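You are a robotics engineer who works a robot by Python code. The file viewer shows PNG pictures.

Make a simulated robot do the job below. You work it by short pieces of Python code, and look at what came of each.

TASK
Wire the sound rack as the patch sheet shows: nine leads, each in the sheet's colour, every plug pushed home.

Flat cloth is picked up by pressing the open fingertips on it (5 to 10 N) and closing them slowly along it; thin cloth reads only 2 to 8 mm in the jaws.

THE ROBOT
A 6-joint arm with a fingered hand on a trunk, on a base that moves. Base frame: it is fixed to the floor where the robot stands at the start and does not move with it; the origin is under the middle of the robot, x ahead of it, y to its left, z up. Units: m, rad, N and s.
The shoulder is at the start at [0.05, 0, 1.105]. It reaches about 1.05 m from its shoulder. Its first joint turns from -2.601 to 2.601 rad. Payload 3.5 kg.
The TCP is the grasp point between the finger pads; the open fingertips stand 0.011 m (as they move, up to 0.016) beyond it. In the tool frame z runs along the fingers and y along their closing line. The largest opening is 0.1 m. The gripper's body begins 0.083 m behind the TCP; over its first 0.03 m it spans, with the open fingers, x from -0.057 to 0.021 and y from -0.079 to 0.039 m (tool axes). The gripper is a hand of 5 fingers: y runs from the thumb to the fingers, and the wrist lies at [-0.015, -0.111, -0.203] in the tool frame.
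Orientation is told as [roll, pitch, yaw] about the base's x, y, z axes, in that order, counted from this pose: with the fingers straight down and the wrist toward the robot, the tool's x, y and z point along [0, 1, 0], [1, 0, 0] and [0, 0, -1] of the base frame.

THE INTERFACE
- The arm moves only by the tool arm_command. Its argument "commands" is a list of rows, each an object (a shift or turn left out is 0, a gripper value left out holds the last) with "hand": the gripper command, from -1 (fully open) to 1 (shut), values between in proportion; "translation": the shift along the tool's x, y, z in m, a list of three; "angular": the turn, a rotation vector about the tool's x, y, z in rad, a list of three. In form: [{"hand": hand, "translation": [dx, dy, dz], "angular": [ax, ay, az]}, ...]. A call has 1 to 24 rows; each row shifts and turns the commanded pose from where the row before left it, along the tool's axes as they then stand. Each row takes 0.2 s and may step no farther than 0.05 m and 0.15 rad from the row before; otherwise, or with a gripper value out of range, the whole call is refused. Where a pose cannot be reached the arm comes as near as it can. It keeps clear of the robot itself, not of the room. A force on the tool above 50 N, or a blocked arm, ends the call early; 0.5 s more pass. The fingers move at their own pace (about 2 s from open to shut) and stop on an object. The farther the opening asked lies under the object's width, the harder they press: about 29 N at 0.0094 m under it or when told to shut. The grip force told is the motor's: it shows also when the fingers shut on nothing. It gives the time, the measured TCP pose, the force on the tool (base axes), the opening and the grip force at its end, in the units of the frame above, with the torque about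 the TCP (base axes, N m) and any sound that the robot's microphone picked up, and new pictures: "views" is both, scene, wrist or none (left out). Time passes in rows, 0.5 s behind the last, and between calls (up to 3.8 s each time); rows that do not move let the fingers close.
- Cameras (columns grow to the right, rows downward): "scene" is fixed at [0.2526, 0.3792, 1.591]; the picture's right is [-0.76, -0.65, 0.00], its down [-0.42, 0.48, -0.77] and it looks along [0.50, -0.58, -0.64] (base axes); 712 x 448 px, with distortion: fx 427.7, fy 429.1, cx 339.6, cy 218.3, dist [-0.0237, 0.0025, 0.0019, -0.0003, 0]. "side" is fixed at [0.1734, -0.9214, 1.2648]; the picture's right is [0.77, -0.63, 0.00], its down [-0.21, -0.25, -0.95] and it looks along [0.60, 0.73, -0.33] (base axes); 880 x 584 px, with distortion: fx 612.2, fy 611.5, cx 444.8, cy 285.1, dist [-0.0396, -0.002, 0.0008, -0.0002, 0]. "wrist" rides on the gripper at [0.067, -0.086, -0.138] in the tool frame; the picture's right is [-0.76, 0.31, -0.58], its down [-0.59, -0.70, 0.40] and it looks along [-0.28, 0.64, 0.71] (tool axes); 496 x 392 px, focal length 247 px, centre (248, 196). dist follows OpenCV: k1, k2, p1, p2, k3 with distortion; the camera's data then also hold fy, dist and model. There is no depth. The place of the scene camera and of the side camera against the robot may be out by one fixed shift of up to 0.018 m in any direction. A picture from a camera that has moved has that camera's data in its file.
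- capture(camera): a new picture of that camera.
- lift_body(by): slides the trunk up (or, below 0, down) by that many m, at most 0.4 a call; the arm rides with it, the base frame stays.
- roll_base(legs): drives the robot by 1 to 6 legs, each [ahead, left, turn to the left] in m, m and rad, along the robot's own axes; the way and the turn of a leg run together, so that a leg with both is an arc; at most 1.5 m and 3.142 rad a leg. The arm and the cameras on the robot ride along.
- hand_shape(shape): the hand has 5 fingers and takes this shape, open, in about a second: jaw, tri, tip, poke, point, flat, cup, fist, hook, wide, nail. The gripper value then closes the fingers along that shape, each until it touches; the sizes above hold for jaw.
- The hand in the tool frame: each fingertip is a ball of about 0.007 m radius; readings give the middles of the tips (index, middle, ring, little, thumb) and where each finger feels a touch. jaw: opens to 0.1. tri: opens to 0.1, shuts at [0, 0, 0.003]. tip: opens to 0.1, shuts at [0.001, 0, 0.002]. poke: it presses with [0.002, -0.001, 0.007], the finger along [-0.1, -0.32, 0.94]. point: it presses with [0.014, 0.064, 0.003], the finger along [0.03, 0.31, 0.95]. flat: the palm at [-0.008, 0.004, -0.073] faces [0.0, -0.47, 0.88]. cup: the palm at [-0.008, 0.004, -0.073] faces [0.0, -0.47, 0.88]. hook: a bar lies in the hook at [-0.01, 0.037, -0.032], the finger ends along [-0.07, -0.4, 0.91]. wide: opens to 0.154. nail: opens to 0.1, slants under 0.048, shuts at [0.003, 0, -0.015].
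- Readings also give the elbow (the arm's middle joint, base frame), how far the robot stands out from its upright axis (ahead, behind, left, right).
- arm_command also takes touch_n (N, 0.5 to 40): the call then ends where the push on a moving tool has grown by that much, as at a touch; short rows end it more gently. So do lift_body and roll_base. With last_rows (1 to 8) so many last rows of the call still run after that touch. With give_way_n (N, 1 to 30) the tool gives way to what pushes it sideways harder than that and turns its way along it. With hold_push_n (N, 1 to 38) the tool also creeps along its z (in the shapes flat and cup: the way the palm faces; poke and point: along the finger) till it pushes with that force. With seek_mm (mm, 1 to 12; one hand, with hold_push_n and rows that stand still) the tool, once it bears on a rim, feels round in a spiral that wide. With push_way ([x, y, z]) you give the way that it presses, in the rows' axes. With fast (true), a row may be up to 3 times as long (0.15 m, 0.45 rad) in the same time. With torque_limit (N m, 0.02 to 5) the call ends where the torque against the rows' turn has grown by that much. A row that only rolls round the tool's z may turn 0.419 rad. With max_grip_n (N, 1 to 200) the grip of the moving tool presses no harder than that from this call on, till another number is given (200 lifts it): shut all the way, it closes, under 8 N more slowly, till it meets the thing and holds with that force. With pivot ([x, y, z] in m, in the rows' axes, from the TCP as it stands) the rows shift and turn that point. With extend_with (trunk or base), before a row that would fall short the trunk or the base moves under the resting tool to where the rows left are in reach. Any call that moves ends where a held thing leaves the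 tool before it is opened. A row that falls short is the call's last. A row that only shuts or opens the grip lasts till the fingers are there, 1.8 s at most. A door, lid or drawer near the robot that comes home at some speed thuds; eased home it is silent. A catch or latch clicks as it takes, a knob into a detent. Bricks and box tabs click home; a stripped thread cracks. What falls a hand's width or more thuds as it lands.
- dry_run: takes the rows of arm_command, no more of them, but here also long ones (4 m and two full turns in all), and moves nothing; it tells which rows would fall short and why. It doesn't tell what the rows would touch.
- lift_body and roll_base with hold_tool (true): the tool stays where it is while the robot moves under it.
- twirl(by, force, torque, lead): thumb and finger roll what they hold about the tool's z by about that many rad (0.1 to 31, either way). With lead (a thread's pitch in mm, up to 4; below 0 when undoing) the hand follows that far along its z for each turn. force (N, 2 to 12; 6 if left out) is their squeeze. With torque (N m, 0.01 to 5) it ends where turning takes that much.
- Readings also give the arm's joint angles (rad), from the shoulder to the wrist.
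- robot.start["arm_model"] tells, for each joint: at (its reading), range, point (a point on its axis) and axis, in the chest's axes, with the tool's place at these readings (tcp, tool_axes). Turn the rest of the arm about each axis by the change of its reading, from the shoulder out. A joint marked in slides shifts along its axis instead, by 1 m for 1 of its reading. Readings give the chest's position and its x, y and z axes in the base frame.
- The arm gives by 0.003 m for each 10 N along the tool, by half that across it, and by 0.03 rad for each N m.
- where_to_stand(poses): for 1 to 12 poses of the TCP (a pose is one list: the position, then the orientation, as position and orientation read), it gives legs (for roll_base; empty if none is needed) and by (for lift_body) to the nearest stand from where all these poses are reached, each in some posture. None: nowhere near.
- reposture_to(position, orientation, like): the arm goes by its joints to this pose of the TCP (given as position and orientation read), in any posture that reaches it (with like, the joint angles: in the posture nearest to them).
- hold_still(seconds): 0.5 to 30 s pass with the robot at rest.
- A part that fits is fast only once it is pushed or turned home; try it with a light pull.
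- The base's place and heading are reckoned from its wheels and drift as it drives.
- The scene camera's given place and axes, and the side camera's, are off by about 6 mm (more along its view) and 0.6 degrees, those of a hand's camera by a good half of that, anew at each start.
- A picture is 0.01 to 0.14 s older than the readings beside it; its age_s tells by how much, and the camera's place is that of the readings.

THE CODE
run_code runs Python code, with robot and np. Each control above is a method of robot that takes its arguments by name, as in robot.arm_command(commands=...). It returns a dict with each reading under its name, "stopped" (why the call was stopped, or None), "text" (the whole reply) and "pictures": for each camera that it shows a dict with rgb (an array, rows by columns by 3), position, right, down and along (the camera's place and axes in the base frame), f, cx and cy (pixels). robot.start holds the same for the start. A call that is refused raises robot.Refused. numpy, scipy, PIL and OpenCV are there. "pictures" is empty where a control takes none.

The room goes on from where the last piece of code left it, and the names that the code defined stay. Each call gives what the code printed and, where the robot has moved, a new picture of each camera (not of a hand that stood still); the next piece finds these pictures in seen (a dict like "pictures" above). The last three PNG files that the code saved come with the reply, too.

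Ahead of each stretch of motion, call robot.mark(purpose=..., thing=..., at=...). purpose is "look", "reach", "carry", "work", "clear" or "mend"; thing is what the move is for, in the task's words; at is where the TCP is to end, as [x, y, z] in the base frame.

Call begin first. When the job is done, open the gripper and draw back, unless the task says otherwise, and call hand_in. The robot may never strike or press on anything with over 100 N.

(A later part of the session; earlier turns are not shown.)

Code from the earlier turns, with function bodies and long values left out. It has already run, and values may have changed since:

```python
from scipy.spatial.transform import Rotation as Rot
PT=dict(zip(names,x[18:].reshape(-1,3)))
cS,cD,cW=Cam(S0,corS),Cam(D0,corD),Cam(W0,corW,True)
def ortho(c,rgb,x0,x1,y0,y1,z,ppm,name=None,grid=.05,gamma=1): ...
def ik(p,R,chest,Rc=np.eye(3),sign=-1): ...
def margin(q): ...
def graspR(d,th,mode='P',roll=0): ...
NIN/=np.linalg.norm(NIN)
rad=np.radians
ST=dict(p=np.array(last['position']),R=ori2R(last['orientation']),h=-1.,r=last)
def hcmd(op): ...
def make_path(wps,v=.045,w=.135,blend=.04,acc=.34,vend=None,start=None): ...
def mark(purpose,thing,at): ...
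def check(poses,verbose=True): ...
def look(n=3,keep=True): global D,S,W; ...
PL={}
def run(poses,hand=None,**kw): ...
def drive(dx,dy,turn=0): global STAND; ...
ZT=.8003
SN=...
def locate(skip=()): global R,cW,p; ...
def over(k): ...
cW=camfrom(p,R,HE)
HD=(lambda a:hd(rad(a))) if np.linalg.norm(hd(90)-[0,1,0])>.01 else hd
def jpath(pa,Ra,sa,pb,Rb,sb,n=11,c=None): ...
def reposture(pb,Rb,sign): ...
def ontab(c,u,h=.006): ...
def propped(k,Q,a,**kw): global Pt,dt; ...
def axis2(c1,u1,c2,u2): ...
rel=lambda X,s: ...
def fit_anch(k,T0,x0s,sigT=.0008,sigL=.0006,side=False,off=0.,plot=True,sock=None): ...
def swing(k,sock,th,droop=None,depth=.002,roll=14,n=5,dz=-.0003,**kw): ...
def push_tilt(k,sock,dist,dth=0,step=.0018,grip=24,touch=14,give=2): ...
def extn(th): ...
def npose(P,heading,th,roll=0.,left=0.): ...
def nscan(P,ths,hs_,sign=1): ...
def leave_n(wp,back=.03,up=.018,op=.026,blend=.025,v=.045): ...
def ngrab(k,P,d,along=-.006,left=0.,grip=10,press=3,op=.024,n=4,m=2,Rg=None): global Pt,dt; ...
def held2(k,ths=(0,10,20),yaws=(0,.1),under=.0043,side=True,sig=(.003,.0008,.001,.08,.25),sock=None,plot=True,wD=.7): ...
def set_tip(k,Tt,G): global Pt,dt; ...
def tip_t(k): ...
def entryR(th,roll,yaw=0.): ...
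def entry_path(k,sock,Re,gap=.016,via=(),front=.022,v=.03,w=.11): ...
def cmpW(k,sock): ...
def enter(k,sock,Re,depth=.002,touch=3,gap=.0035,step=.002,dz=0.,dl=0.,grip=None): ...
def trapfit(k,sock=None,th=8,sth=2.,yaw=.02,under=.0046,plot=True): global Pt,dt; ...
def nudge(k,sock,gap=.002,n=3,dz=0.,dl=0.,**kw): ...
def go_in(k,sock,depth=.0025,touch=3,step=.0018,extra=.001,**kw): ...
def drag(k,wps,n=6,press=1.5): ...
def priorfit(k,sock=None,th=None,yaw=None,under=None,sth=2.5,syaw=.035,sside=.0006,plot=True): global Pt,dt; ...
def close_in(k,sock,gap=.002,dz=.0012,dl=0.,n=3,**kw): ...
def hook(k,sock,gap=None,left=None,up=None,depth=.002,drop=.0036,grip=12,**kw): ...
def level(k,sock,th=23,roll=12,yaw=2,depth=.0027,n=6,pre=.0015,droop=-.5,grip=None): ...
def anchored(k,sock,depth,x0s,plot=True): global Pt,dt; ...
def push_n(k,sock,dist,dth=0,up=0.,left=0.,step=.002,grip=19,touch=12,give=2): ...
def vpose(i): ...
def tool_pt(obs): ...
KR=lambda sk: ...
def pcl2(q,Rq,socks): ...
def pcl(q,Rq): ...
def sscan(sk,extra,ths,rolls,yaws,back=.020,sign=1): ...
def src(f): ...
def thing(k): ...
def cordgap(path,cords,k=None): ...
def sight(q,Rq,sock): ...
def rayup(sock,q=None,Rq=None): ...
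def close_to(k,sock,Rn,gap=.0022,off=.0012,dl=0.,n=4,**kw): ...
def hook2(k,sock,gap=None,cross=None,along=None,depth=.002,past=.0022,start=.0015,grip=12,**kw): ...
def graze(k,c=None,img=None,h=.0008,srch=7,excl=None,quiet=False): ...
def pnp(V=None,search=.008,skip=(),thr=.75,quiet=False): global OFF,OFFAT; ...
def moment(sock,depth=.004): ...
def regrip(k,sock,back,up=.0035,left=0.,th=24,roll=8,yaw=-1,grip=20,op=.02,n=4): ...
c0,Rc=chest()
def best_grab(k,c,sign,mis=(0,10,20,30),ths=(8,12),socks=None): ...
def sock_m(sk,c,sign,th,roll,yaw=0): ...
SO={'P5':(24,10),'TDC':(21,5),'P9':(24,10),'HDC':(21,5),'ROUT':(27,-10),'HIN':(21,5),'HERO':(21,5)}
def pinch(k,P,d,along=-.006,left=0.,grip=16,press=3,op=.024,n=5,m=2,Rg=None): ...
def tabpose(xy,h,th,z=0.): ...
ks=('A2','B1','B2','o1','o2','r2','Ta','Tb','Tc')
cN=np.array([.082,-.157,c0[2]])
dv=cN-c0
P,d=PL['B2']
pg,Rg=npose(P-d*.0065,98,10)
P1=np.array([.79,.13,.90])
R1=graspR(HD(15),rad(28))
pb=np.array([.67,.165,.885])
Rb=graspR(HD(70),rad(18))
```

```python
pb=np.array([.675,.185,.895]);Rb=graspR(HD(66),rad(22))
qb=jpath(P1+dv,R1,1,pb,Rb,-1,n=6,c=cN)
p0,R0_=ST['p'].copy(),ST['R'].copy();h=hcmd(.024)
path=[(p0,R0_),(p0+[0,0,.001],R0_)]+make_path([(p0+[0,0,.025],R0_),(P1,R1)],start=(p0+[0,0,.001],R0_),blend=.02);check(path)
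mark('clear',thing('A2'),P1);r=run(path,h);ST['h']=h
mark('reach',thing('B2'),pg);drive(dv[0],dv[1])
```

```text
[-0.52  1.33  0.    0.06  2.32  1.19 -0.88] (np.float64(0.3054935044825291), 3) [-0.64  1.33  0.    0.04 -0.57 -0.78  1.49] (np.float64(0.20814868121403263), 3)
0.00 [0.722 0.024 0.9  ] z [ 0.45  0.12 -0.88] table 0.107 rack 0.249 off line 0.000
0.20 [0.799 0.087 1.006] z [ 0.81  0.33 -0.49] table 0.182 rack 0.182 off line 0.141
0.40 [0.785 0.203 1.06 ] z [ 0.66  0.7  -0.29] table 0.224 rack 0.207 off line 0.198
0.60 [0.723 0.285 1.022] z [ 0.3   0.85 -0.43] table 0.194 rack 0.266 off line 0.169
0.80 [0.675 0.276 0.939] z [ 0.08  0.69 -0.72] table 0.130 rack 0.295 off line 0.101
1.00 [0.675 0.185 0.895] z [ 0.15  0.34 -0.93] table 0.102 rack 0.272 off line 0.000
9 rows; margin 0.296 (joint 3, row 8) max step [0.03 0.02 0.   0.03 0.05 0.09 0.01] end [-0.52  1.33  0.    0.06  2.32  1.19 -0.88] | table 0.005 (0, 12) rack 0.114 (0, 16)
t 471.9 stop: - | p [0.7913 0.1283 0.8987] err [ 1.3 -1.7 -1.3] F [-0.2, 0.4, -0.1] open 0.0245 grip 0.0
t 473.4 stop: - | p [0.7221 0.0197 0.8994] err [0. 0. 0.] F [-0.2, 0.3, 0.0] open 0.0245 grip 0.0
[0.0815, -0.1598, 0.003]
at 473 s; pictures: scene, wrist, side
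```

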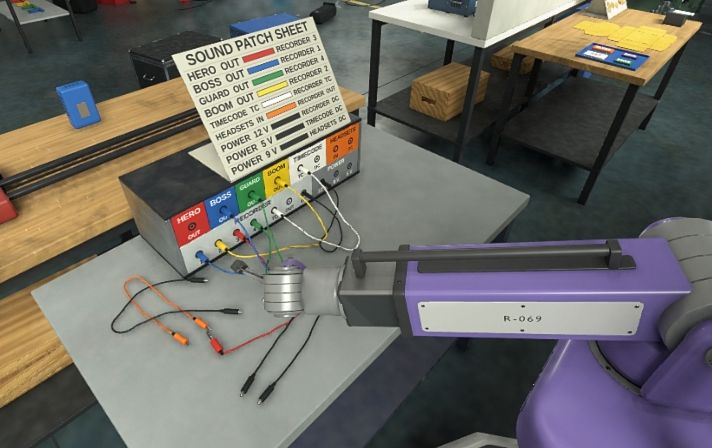

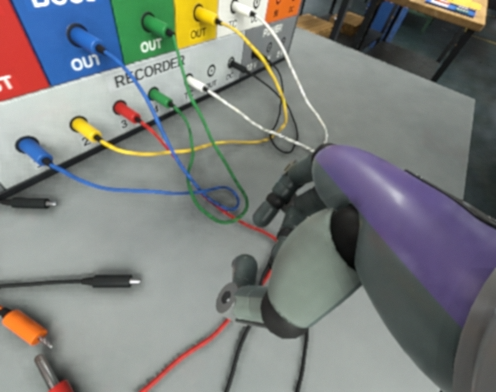

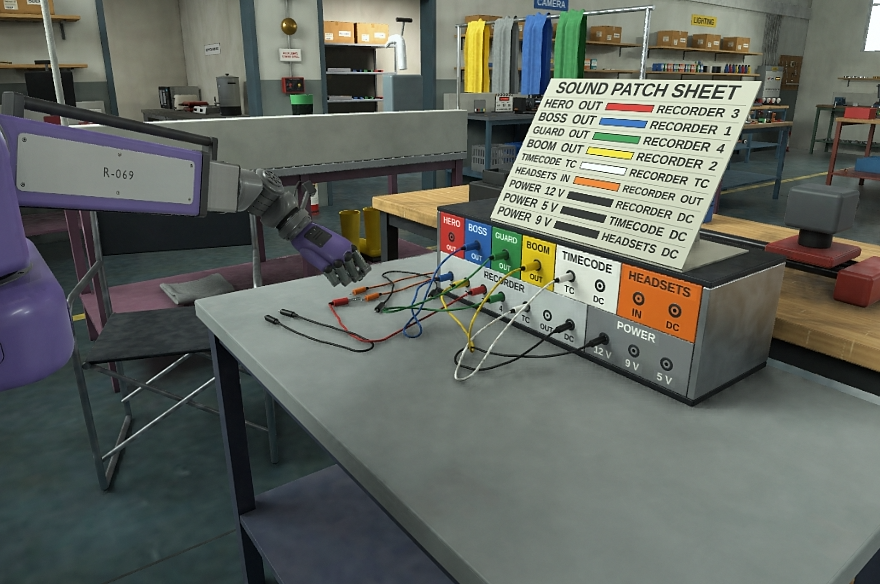

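```python
locate()
qb=jpath(ST['p'],ST['R'],1,pb,Rb,-1,n=6)
r=reposture(pb,Rb,-1)
```

```text
pnp ['ROUT', 'P9'] offset [ 0.   0.2 -0.3] [ 0.2 -0.1 -0.1] rms px 0.01 bad []
true-cmd mm [ 0.   0.2 -0.3] mrad [0. 0. 0.]
[-0.51  1.33  0.    0.06  2.32  1.18 -0.89] (np.float64(0.2984868101380944), 3) [-0.65  1.33  0.    0.04 -0.58 -0.78  1.5 ] (np.float64(0.21397779836961395), 3)
0.00 [0.722 0.02  0.899] z [ 0.45  0.12 -0.88] table 0.106 rack 0.248 off line 0.000
0.20 [0.799 0.084 1.005] z [ 0.81  0.33 -0.49] table 0.181 rack 0.182 off line 0.141
0.40 [0.785 0.201 1.058] z [ 0.65  0.7  -0.29] table 0.221 rack 0.206 off line 0.196
0.60 [0.722 0.283 1.02 ] z [ 0.29  0.85 -0.44] table 0.193 rack 0.265 off line 0.166
0.80 [0.675 0.275 0.938] z [ 0.08  0.69 -0.72] table 0.130 rack 0.295 off line 0.100
1.00 [0.675 0.185 0.895] z [ 0.15  0.34 -0.93] table 0.102 rack 0.272 off line 0.000
t 477.1 stop: - | p [0.6751 0.1855 0.8955] err [0.1 0.5 0.5] F [0.0, -0.5, -0.7] open 0.0245 grip 0.1
[-0.649, 1.332, 0.0, 0.042, -0.581, -0.778, 1.508]
at 477 s; pictures: scene, wrist, side
```

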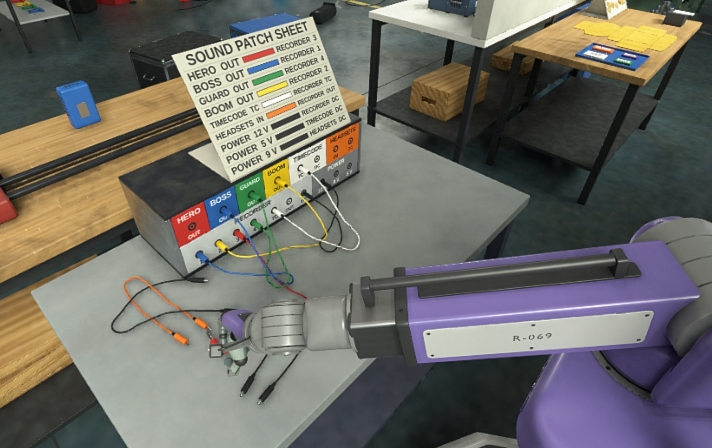

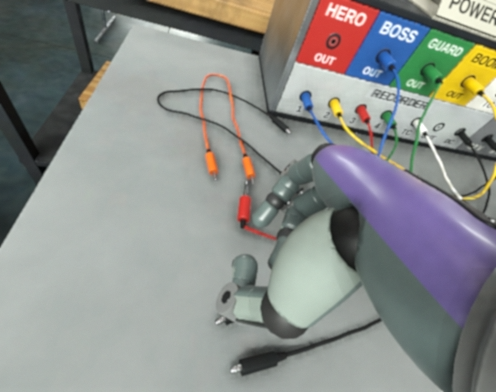

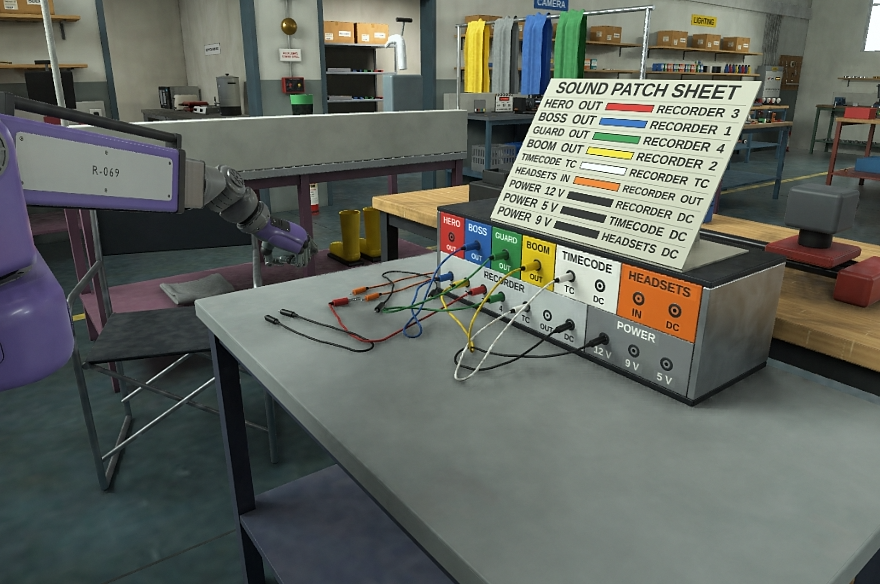

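```python
locate()
P,d=PL['B2'];pg,Rg=npose(P-d*.0065,98,10);hov=pg+[0,0,.011]
path=make_path([(hov+[.012,.004,.022],Rg),(hov,Rg)],blend=.02,acc=.3);m=check(path)
if m[0]>.01:
    mark('reach',thing('B2'),hov);r=run(path,hcmd(.025));P,d=over('B2')
```

```text
pnp ['HERO', 'ROUT'] offset [ 1.1 -0.7  0.1] [-0.4 -1.7 -2.5] rms px 0.13 bad []
true-cmd mm [ 1.1 -0.2  0.6] mrad [ 0. -3. -3.]
8 rows; margin 0.055 (joint 3, row 7) max step [0.02 0.03 0.   0.01 0.08 0.05 0.19] end [-0.56  1.15  0.    0.01 -0.25 -0.51  0.66] | table 0.015 (7, 12) rack 0.273 (0, 3)
t 479.2 stop: - | p [0.6132 0.1496 0.805 ] err [-1.2  2.6  0.7] F [-0.8, -0.4, 0.5] open 0.0248 grip 0.0
no rings; offset [0. 0. 0.]
true-cmd mm [-1.2  2.6  0.7] mrad [ 1. -1.  2.]
planned plug from pinch along/left/up mm [  3.8  -0.8 -14.6] turn -0.0
seen plug from pinch along/left/up mm [  6.7  -0.5 -14.6] turn 0.035
at 479 s; pictures: scene, wrist, side, a.png
```

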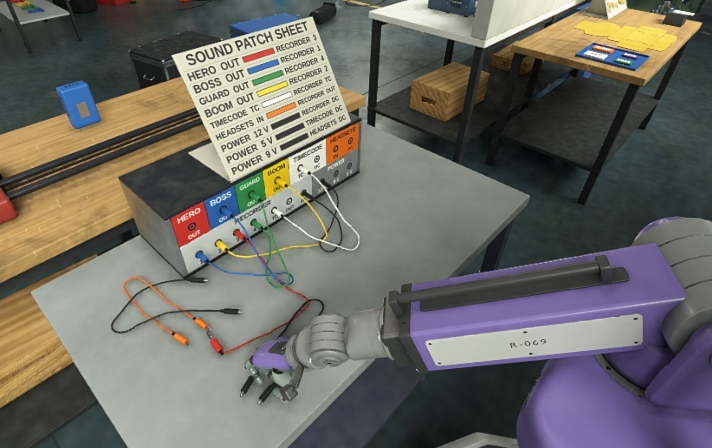

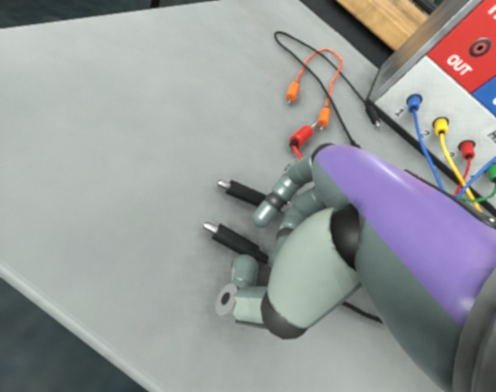

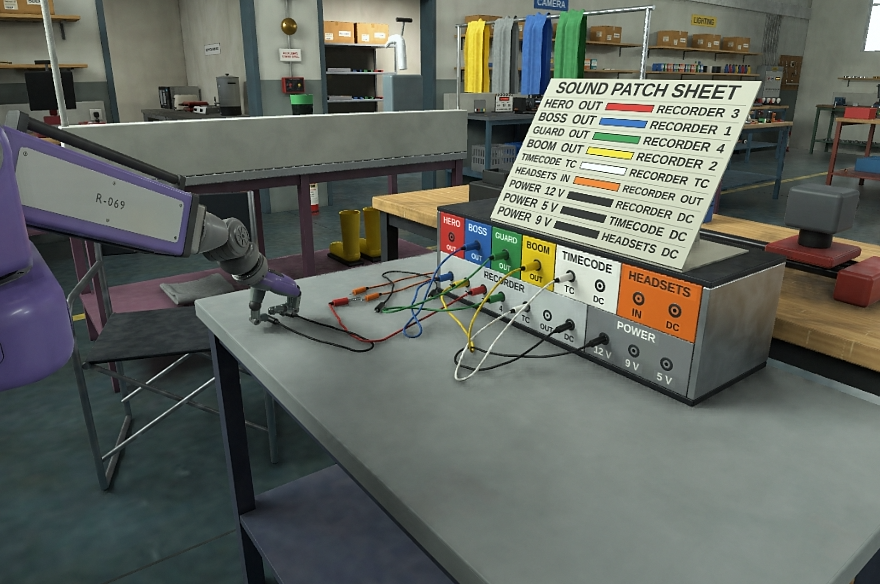

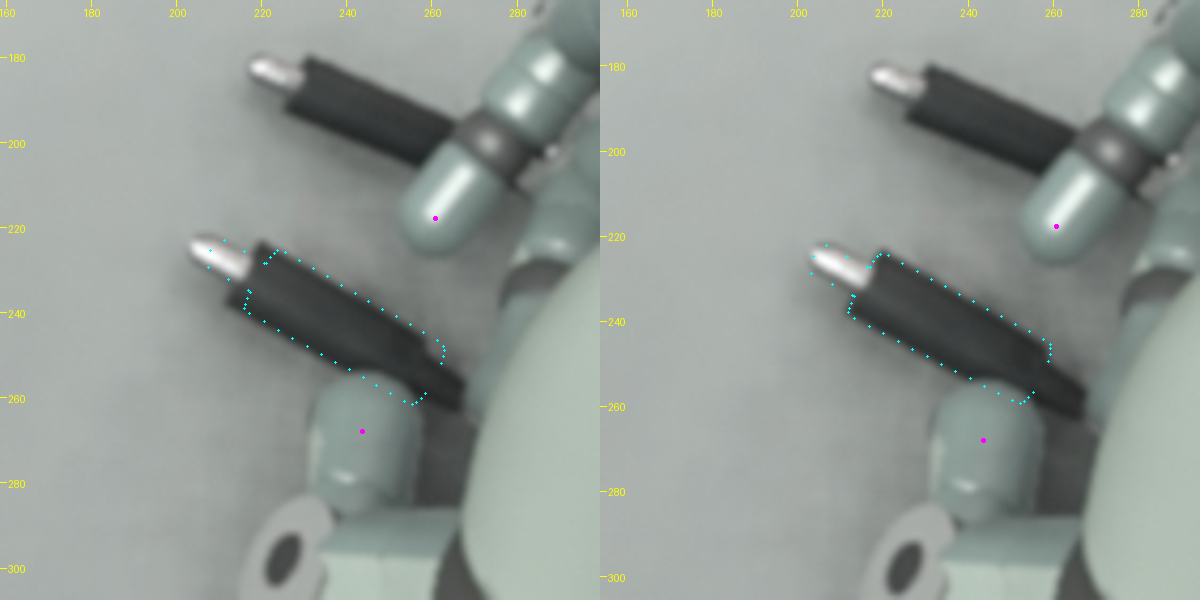

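```python
ngrab('B2',P,d,along=-.0065,grip=16,op=.025,n=5)
```

```text
t 481.6 stop: - | p [0.6143 0.147  0.7938] err [ 0.4 -2.9  0.5] F [-1.1, -0.1, 1.5] open 0.0062 grip 11.2
    mean force: [-0.27, 0.15, 3.39]
    touch: [[0.0048, 0.0051, -0.015], -, -, -, [0.0043, -0.007, -0.0135]]
tips [0.0062, 0.0086, -0.0155] [0.0027, -0.0117, -0.0156]
no rings; offset [0. 0. 0.]
true-cmd mm [ 0.4 -2.9  0.5] mrad [0. 0. 0.]
in hand [ 0.0103 -0.0002 -0.0105] [ 0.9756 -0.1361  0.1724] under the tips by 4.0 mm
tips along from centre [-0.0061, -0.0067] heights [0.0099 0.0093]
at 482 s; pictures: scene, wrist, side, a.png
```

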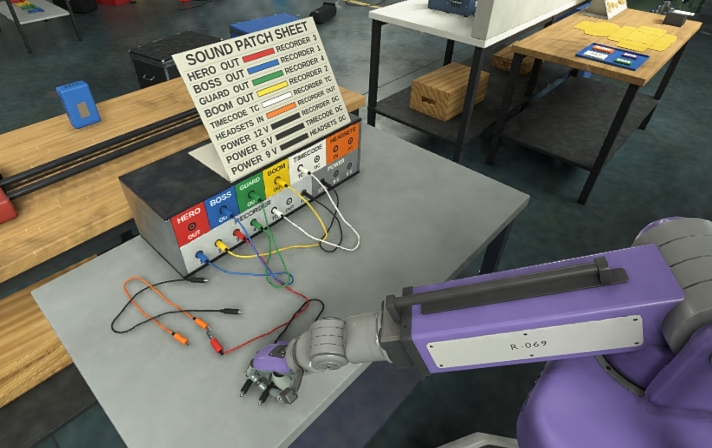

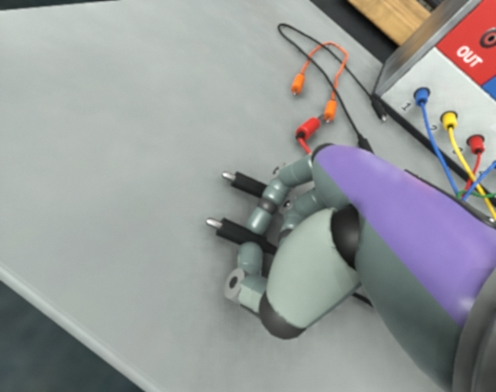

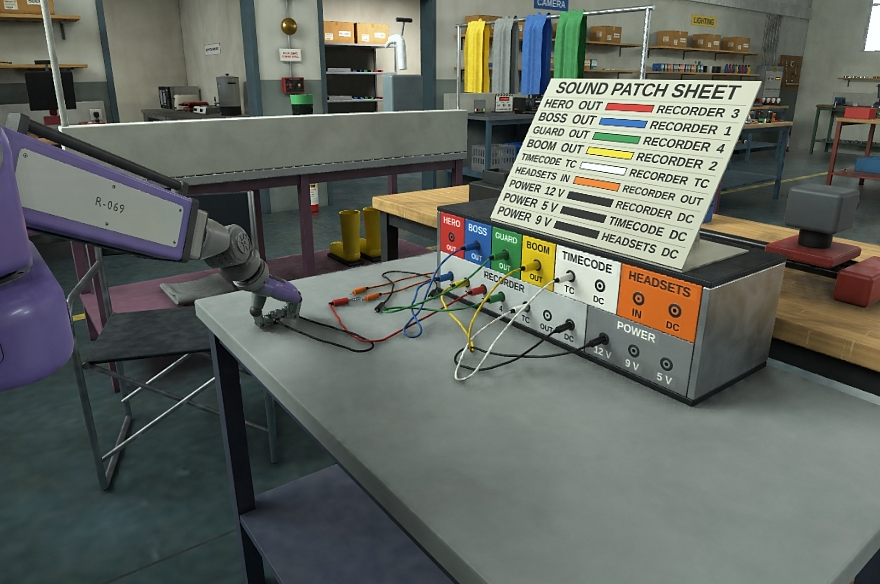

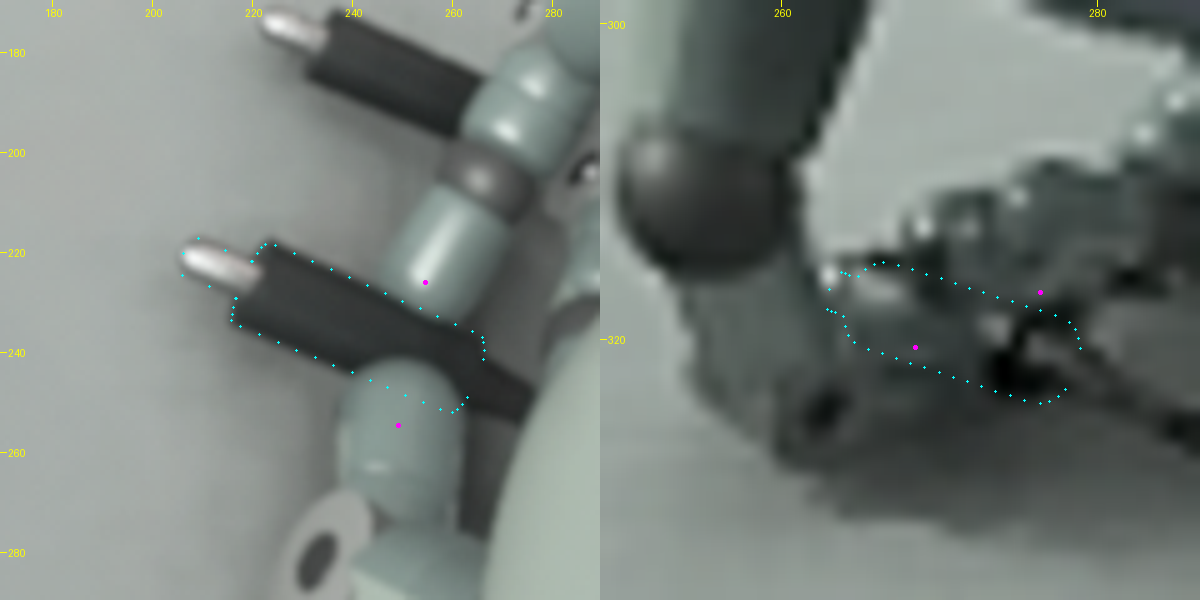

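```python
p0=ST['p'].copy();R0_=ST['R'].copy()
path=[(p0+[x,0,z],Rot.from_rotvec([0,0,a]).as_matrix()@R0_) for x,z,a in((0,.002,0),(.001,.005,-.01),(.004,.010,-.04),(.010,.016,-.09))]
check(path);mark('carry',thing('B2')+' to '+SN['P5'],PT['P5']-NIN*.04)
r=run(path,1.,max_grip_n=15);print(r['fingertips'][0],r['fingertips'][4])
robot.capture(camera='wrist');locate();priorfit('B2',th=9,yaw=-.05,under=.0043,syaw=.1)
```

```text
4 rows; margin 0.070 (joint 3, row 1) max step [0.01 0.02 0.   0.   0.05 0.03 0.09] end [-0.58  1.17  0.    0.02 -0.35 -0.55  0.83] | table 0.006 (0, 12) rack 0.311 (3, 3)
t 483.1 stop: - | p [0.6249 0.1478 0.808 ] err [ 0.6  0.8 -1.8] F [0.3, -0.5, 0.6] open 0.0033 grip 14.5
    touch: [[0.0036, 0.0047, -0.0148], -, -, -, [0.0031, -0.0077, -0.0133]]
[0.0042, 0.0092, -0.0165] [0.0036, -0.0117, -0.0153]
pnp ['HERO'] offset [-0.3 -0.9 -0. ] [-0.2  0.2  0.7] rms px 0.02 bad []
true-cmd mm [ 0.3 -0.1 -1.8] mrad [-1.  1. -6.]
-2.213 along -6.9 side 0.4 under 4.2 yaw -0.065 theta_rel 7.8
at 483 s; pictures: scene, wrist, side, a.png
```

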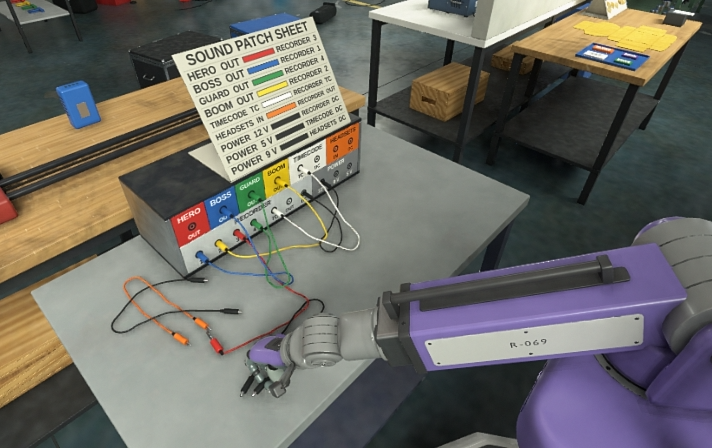

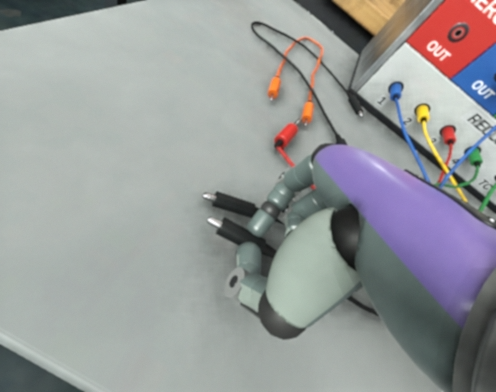

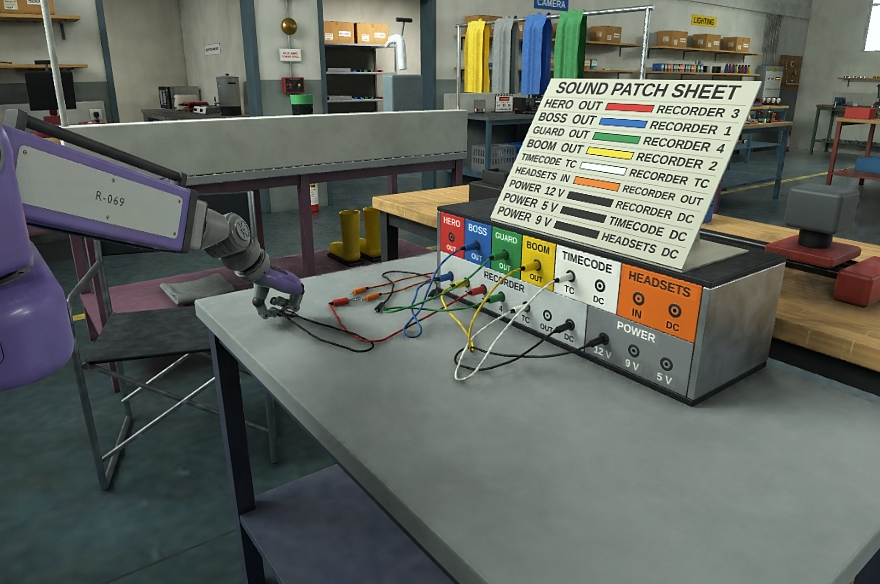

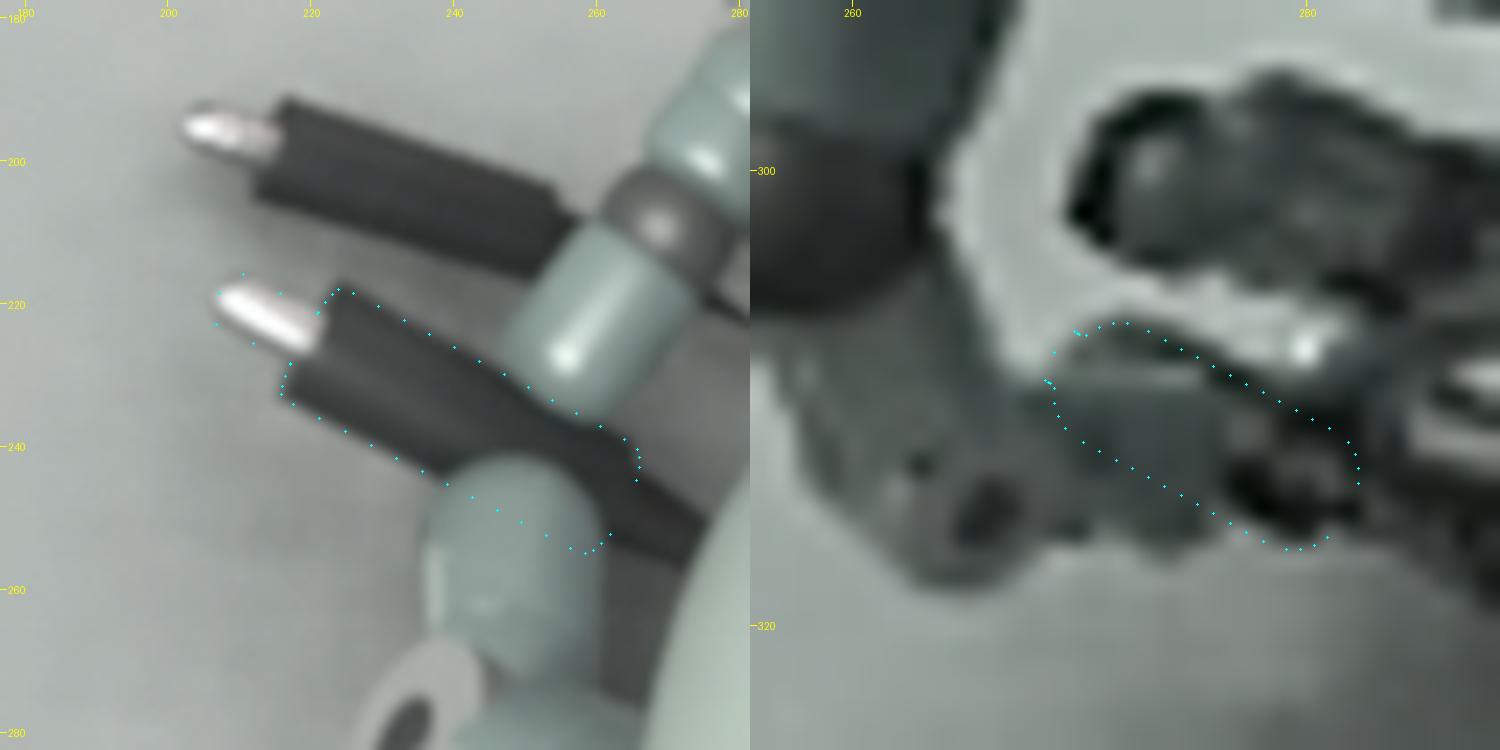

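```python
G_=lambda h,th=10,ro=0:graspR(HD(h),rad(th),roll=rad(ro))
via=[(np.array([.655,.125,.84]),G_(50)),(np.array([.665,.0,.85]),G_(-10)),(np.array([.655,-.14,.85]),G_(-45)),(np.array([.645,-.30,.85]),G_(-55))]
path=make_path(via,v=.035,w=.11,blend=.04,acc=.25);m=check(path)
if m[0]>.01:
    r=run(path,1.,max_grip_n=13);print(r['fingertips'][0],r['fingertips'][4])
    robot.capture(camera='wrist');locate();Pt,dt=held2('B2',ths=(4,10),yaws=(-.15,0))
```

```text
30 rows; margin 0.086 (joint 3, row 0) max step [0.06 0.01 0.   0.01 0.07 0.08 0.15] end [ 0.06  1.31  0.    0.12 -0.51 -1.74  2.55] | table 0.021 (0, 12) rack 0.204 (29, 16)
t 486.5 stop: - | p [0.6623 0.0395 0.8443] err [ 0.6 -1.1 -2.4] F [0.1, -0.3, 0.7] open 0.0041 grip 12.6
    touch: [[0.0038, 0.0047, -0.0143], -, -, -, [0.0043, -0.0066, -0.0143]]
t 490.8 stop: - | p [ 0.6437 -0.299   0.8488] err [-1.3  1.  -1.2] F [-1.0, 0.3, -0.8] open 0.004 grip 12.2
    touch: [[0.0044, 0.0056, -0.0135], -, -, -, [0.0029, -0.0054, -0.0101]]
[0.0038, 0.0091, -0.0143] [0.0026, -0.011, -0.0149]
no rings; offset [0. 0. 0.]
true-cmd mm [-1.3  1.  -1.2] mrad [0. 0. 1.]
-4.237 along -7.5 side 1.0 under 4.0 yaw -0.033 theta_rel 6.6
-4.235 along -7.6 side 0.9 under 3.9 yaw -0.029 theta_rel 7.4
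-4.235 along -7.6 side 0.9 under 3.9 yaw -0.029 theta_rel 7.4
at 491 s; pictures: scene, wrist, side, a.png
```

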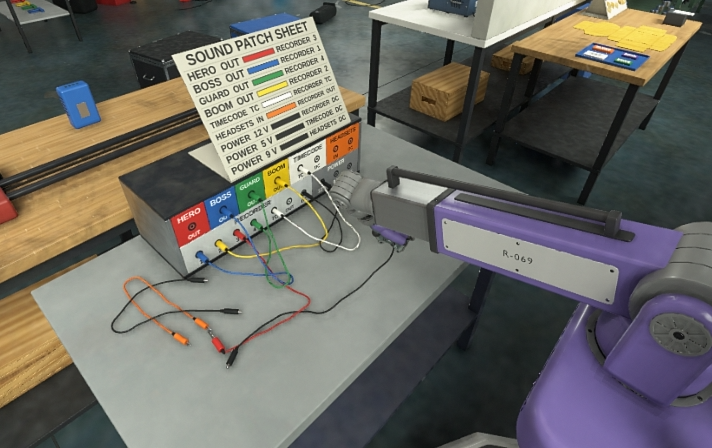

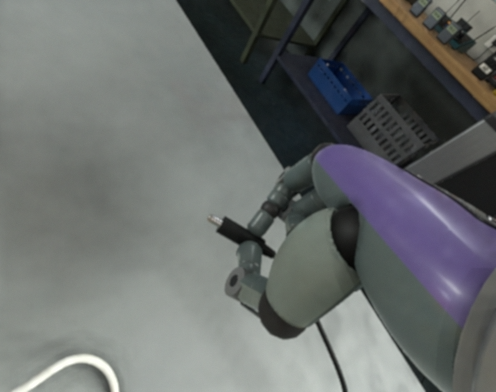

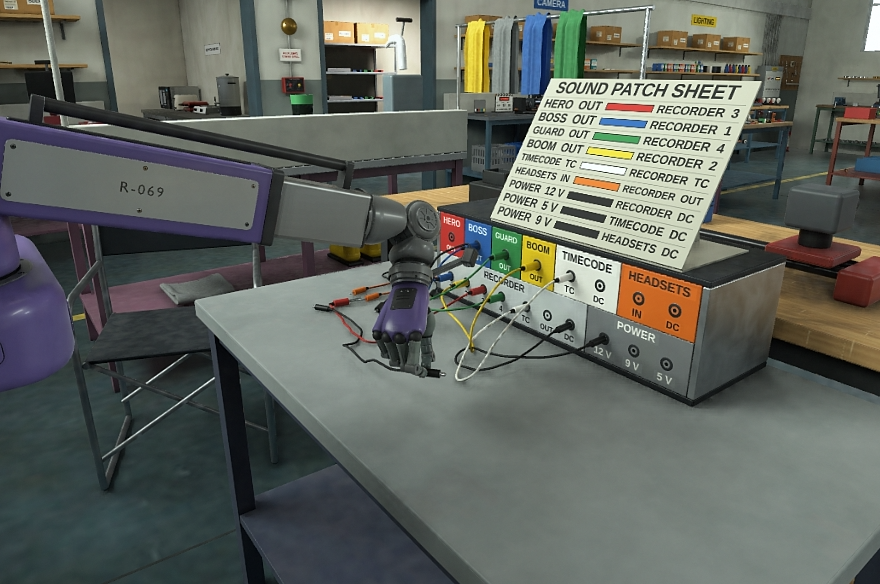

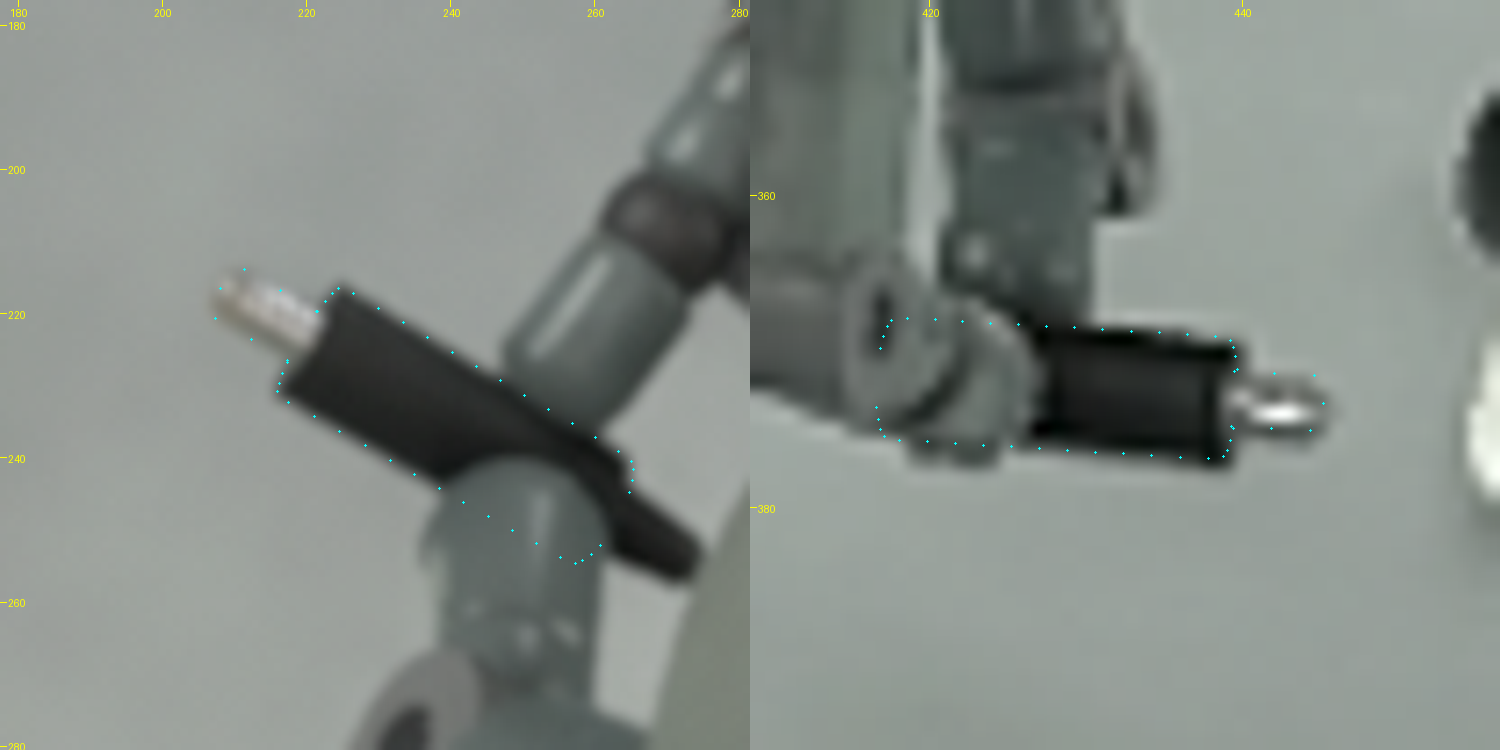

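```python
ortho(cS,S['rgb'],.56,.86,-.2,.25,ZT+.004,2800,'b.png')
```

```text
at 491 s; pictures: b.png
```

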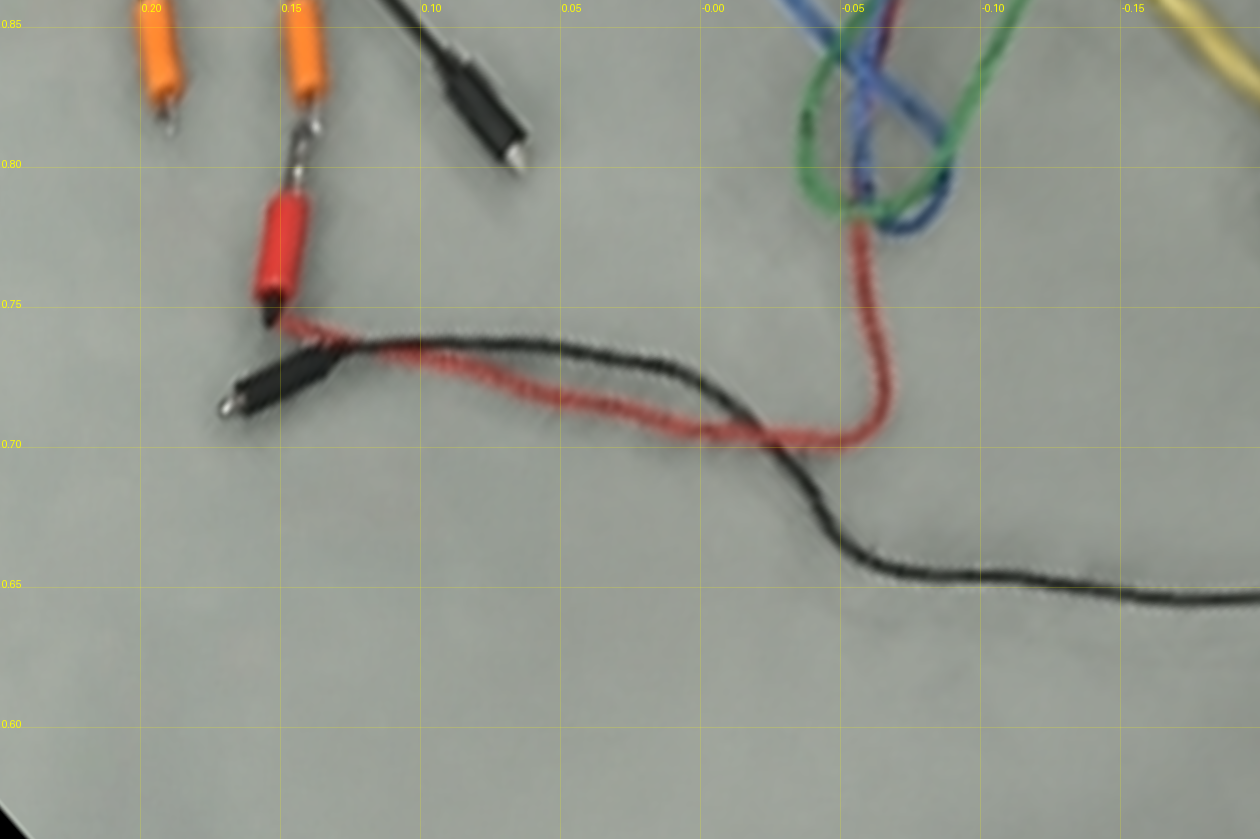

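```python
via=[(np.array([.645,-.46,.845]),G_(-65)),(np.array([.69,-.60,.845]),G_(-55))]
path=make_path(via,v=.025,w=.11,blend=.05,acc=.25);m=check(path)
if m[0]>.01:
    r=run(path,1.);print(r['fingertips'][0],r['fingertips'][4])
    robot.capture(camera='wrist');locate();Pt,dt=held2('B2',ths=(4,10),yaws=(-.1,0.05))
    ortho(cS,S['rgb'],.56,.86,-.3,.25,ZT+.004,2400,'b.png')
```

```text
16 rows; margin 0.271 (joint 5, row 0) max step [0.04 0.   0.   0.01 0.02 0.03 0.05] end [ 0.5   1.35  0.    0.24 -0.64 -1.54  2.18] | table 0.056 (10, 12) rack 0.148 (15, 16)
t 494.5 stop: - | p [ 0.6882 -0.5967  0.8441] err [-1.8  3.3 -0.9] F [0.4, -0.5, -0.3] open 0.0035 grip 13.2
    touch: [[0.0037, 0.0048, -0.0127], -, -, -, [0.0026, -0.0059, -0.0112]]
[0.0038, 0.0091, -0.0143] [0.0026, -0.011, -0.0149]
no rings; offset [0. 0. 0.]
true-cmd mm [-1.8  3.3 -0.9] mrad [-1.  3. -5.]
-3.635 along -8.6 side 1.5 under 4.5 yaw -0.016 theta_rel 10.2
-3.635 along -8.6 side 1.5 under 4.5 yaw -0.016 theta_rel 10.2
-3.635 along -8.6 side 1.5 under 4.5 yaw -0.016 theta_rel 10.2
at 495 s; pictures: scene, wrist, side, a.png, b.png
```

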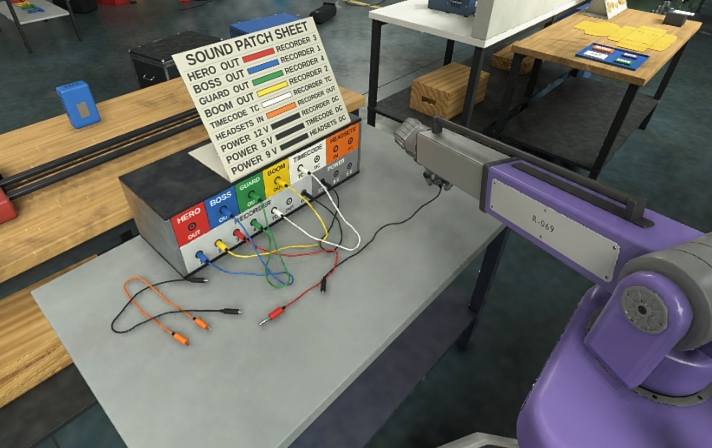

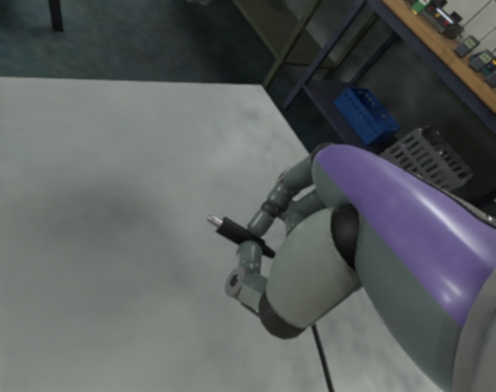

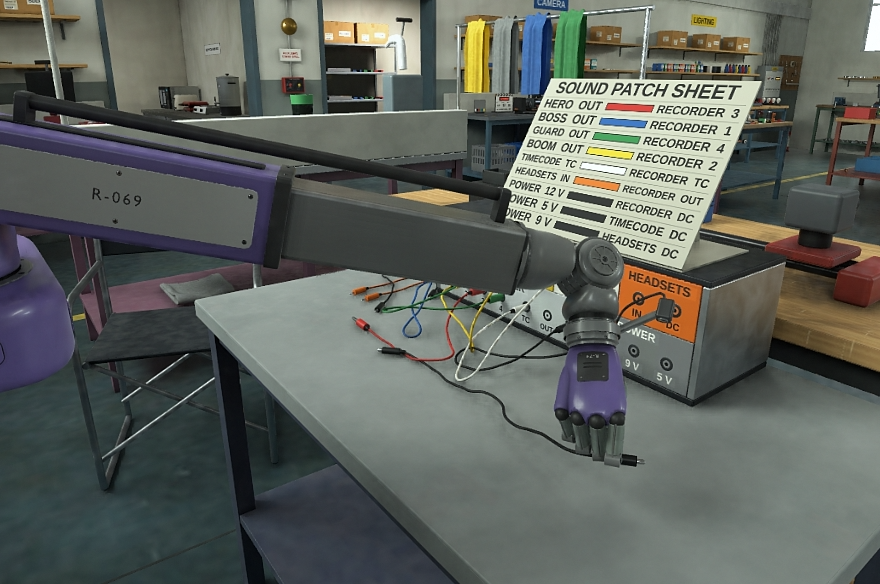

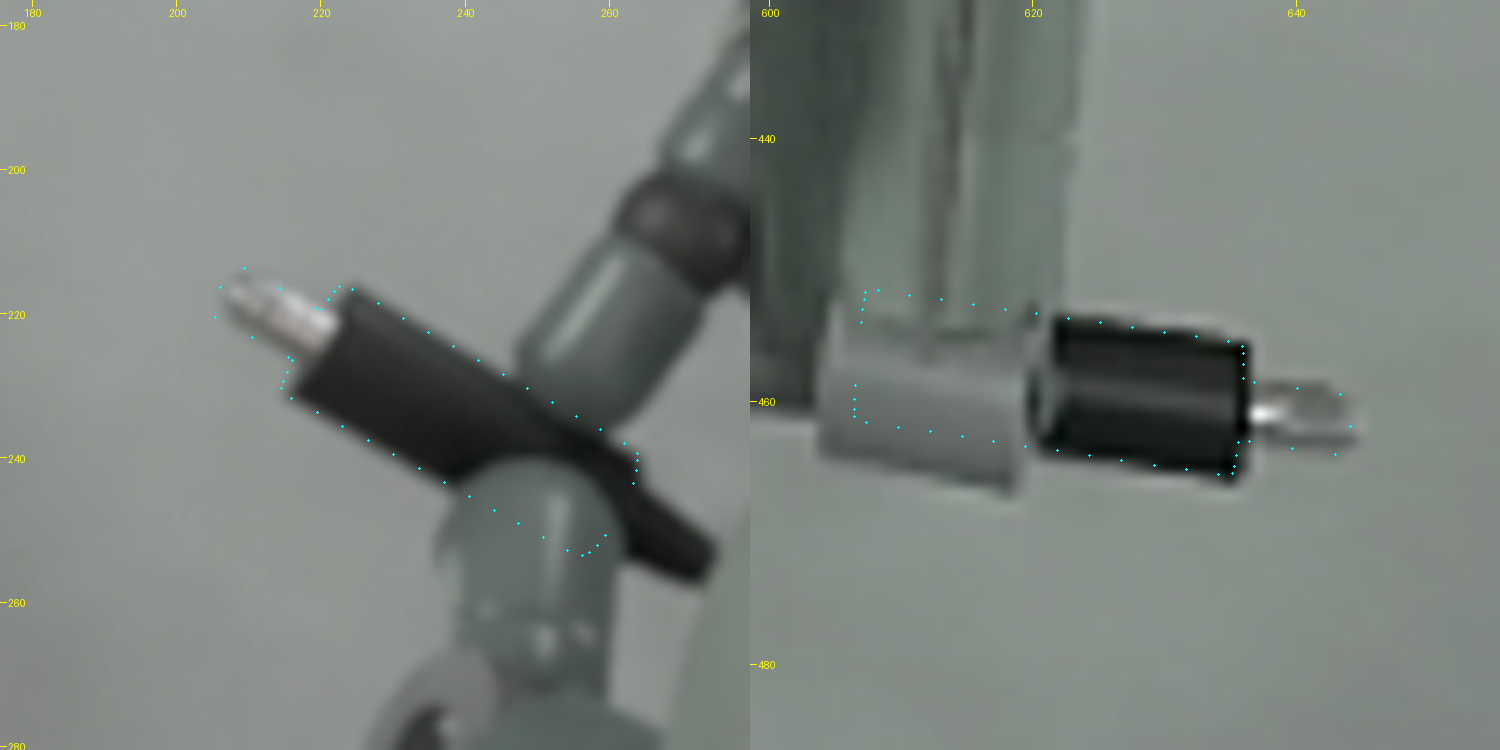

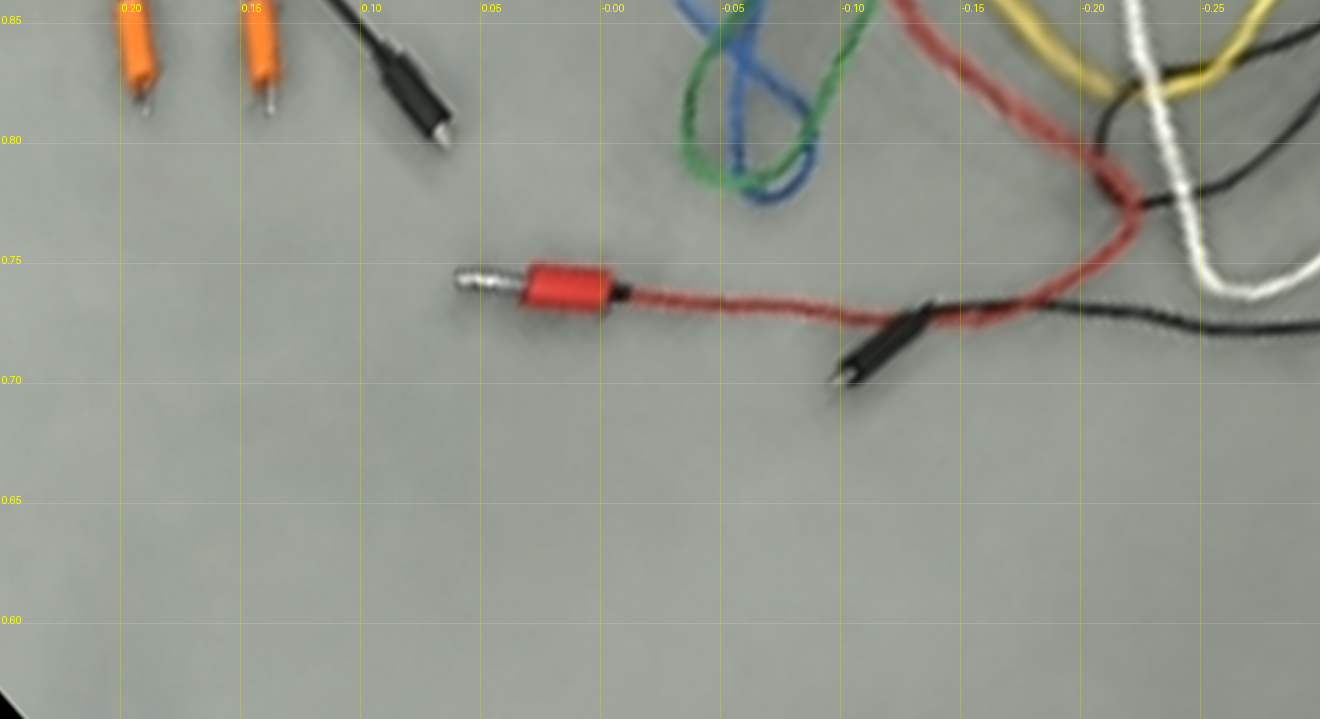

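```python
print(ontab(cW,(262,85),0),ontab(cW,(0,77),0),ontab(cW,(310,148),0))
via=[(np.array([.655,-.69,.84]),G_(-75)),(np.array([.585,-.775,.84]),G_(-85))]
path=make_path(via,v=.022,w=.1,blend=.05,acc=.25);m=check(path)
if m[0]>.01:
    mark('carry',thing('B2')+' drawn free of the red cord',path[-1][0])
    r=run(path,1.);print(r['fingertips'][0],r['fingertips'][4])
    robot.capture(camera='wrist');locate();priorfit('B2',plot=False)
    ortho(cS,S['rgb'],.56,.90,-.45,.1,ZT+.004,2400,'b.png')
```

```text
[ 0.4821 -0.8042  0.8003] [ 0.7795 -0.8155  0.8003] [ 0.4792 -0.6781  0.8003]
13 rows; margin 0.032 (joint 3, row 12) max step [0.03 0.   0.   0.01 0.01 0.03 0.03] end [ 0.78  1.37  0.    0.33 -0.59 -1.69  2.36] | table 0.051 (8, 12) rack 0.150 (0, 16)
t 498.6 stop: - | p [ 0.5837 -0.7736  0.8381] err [-1.3  1.4 -1.9] F [-0.4, -0.3, -0.3] open 0.0034 grip 13.1
    touch: [[0.0039, 0.0052, -0.0134], -, -, -, [0.0032, -0.0057, -0.0108]]
[0.0038, 0.0091, -0.0143] [0.0026, -0.011, -0.0149]
no rings; offset [0. 0. 0.]
true-cmd mm [-1.3  1.4 -1.9] mrad [-2.  8.  2.]
-2.409 along -7.7 side 0.7 under 4.1 yaw -0.019 theta_rel 9.7
at 499 s; pictures: scene, wrist, side, b.png
```

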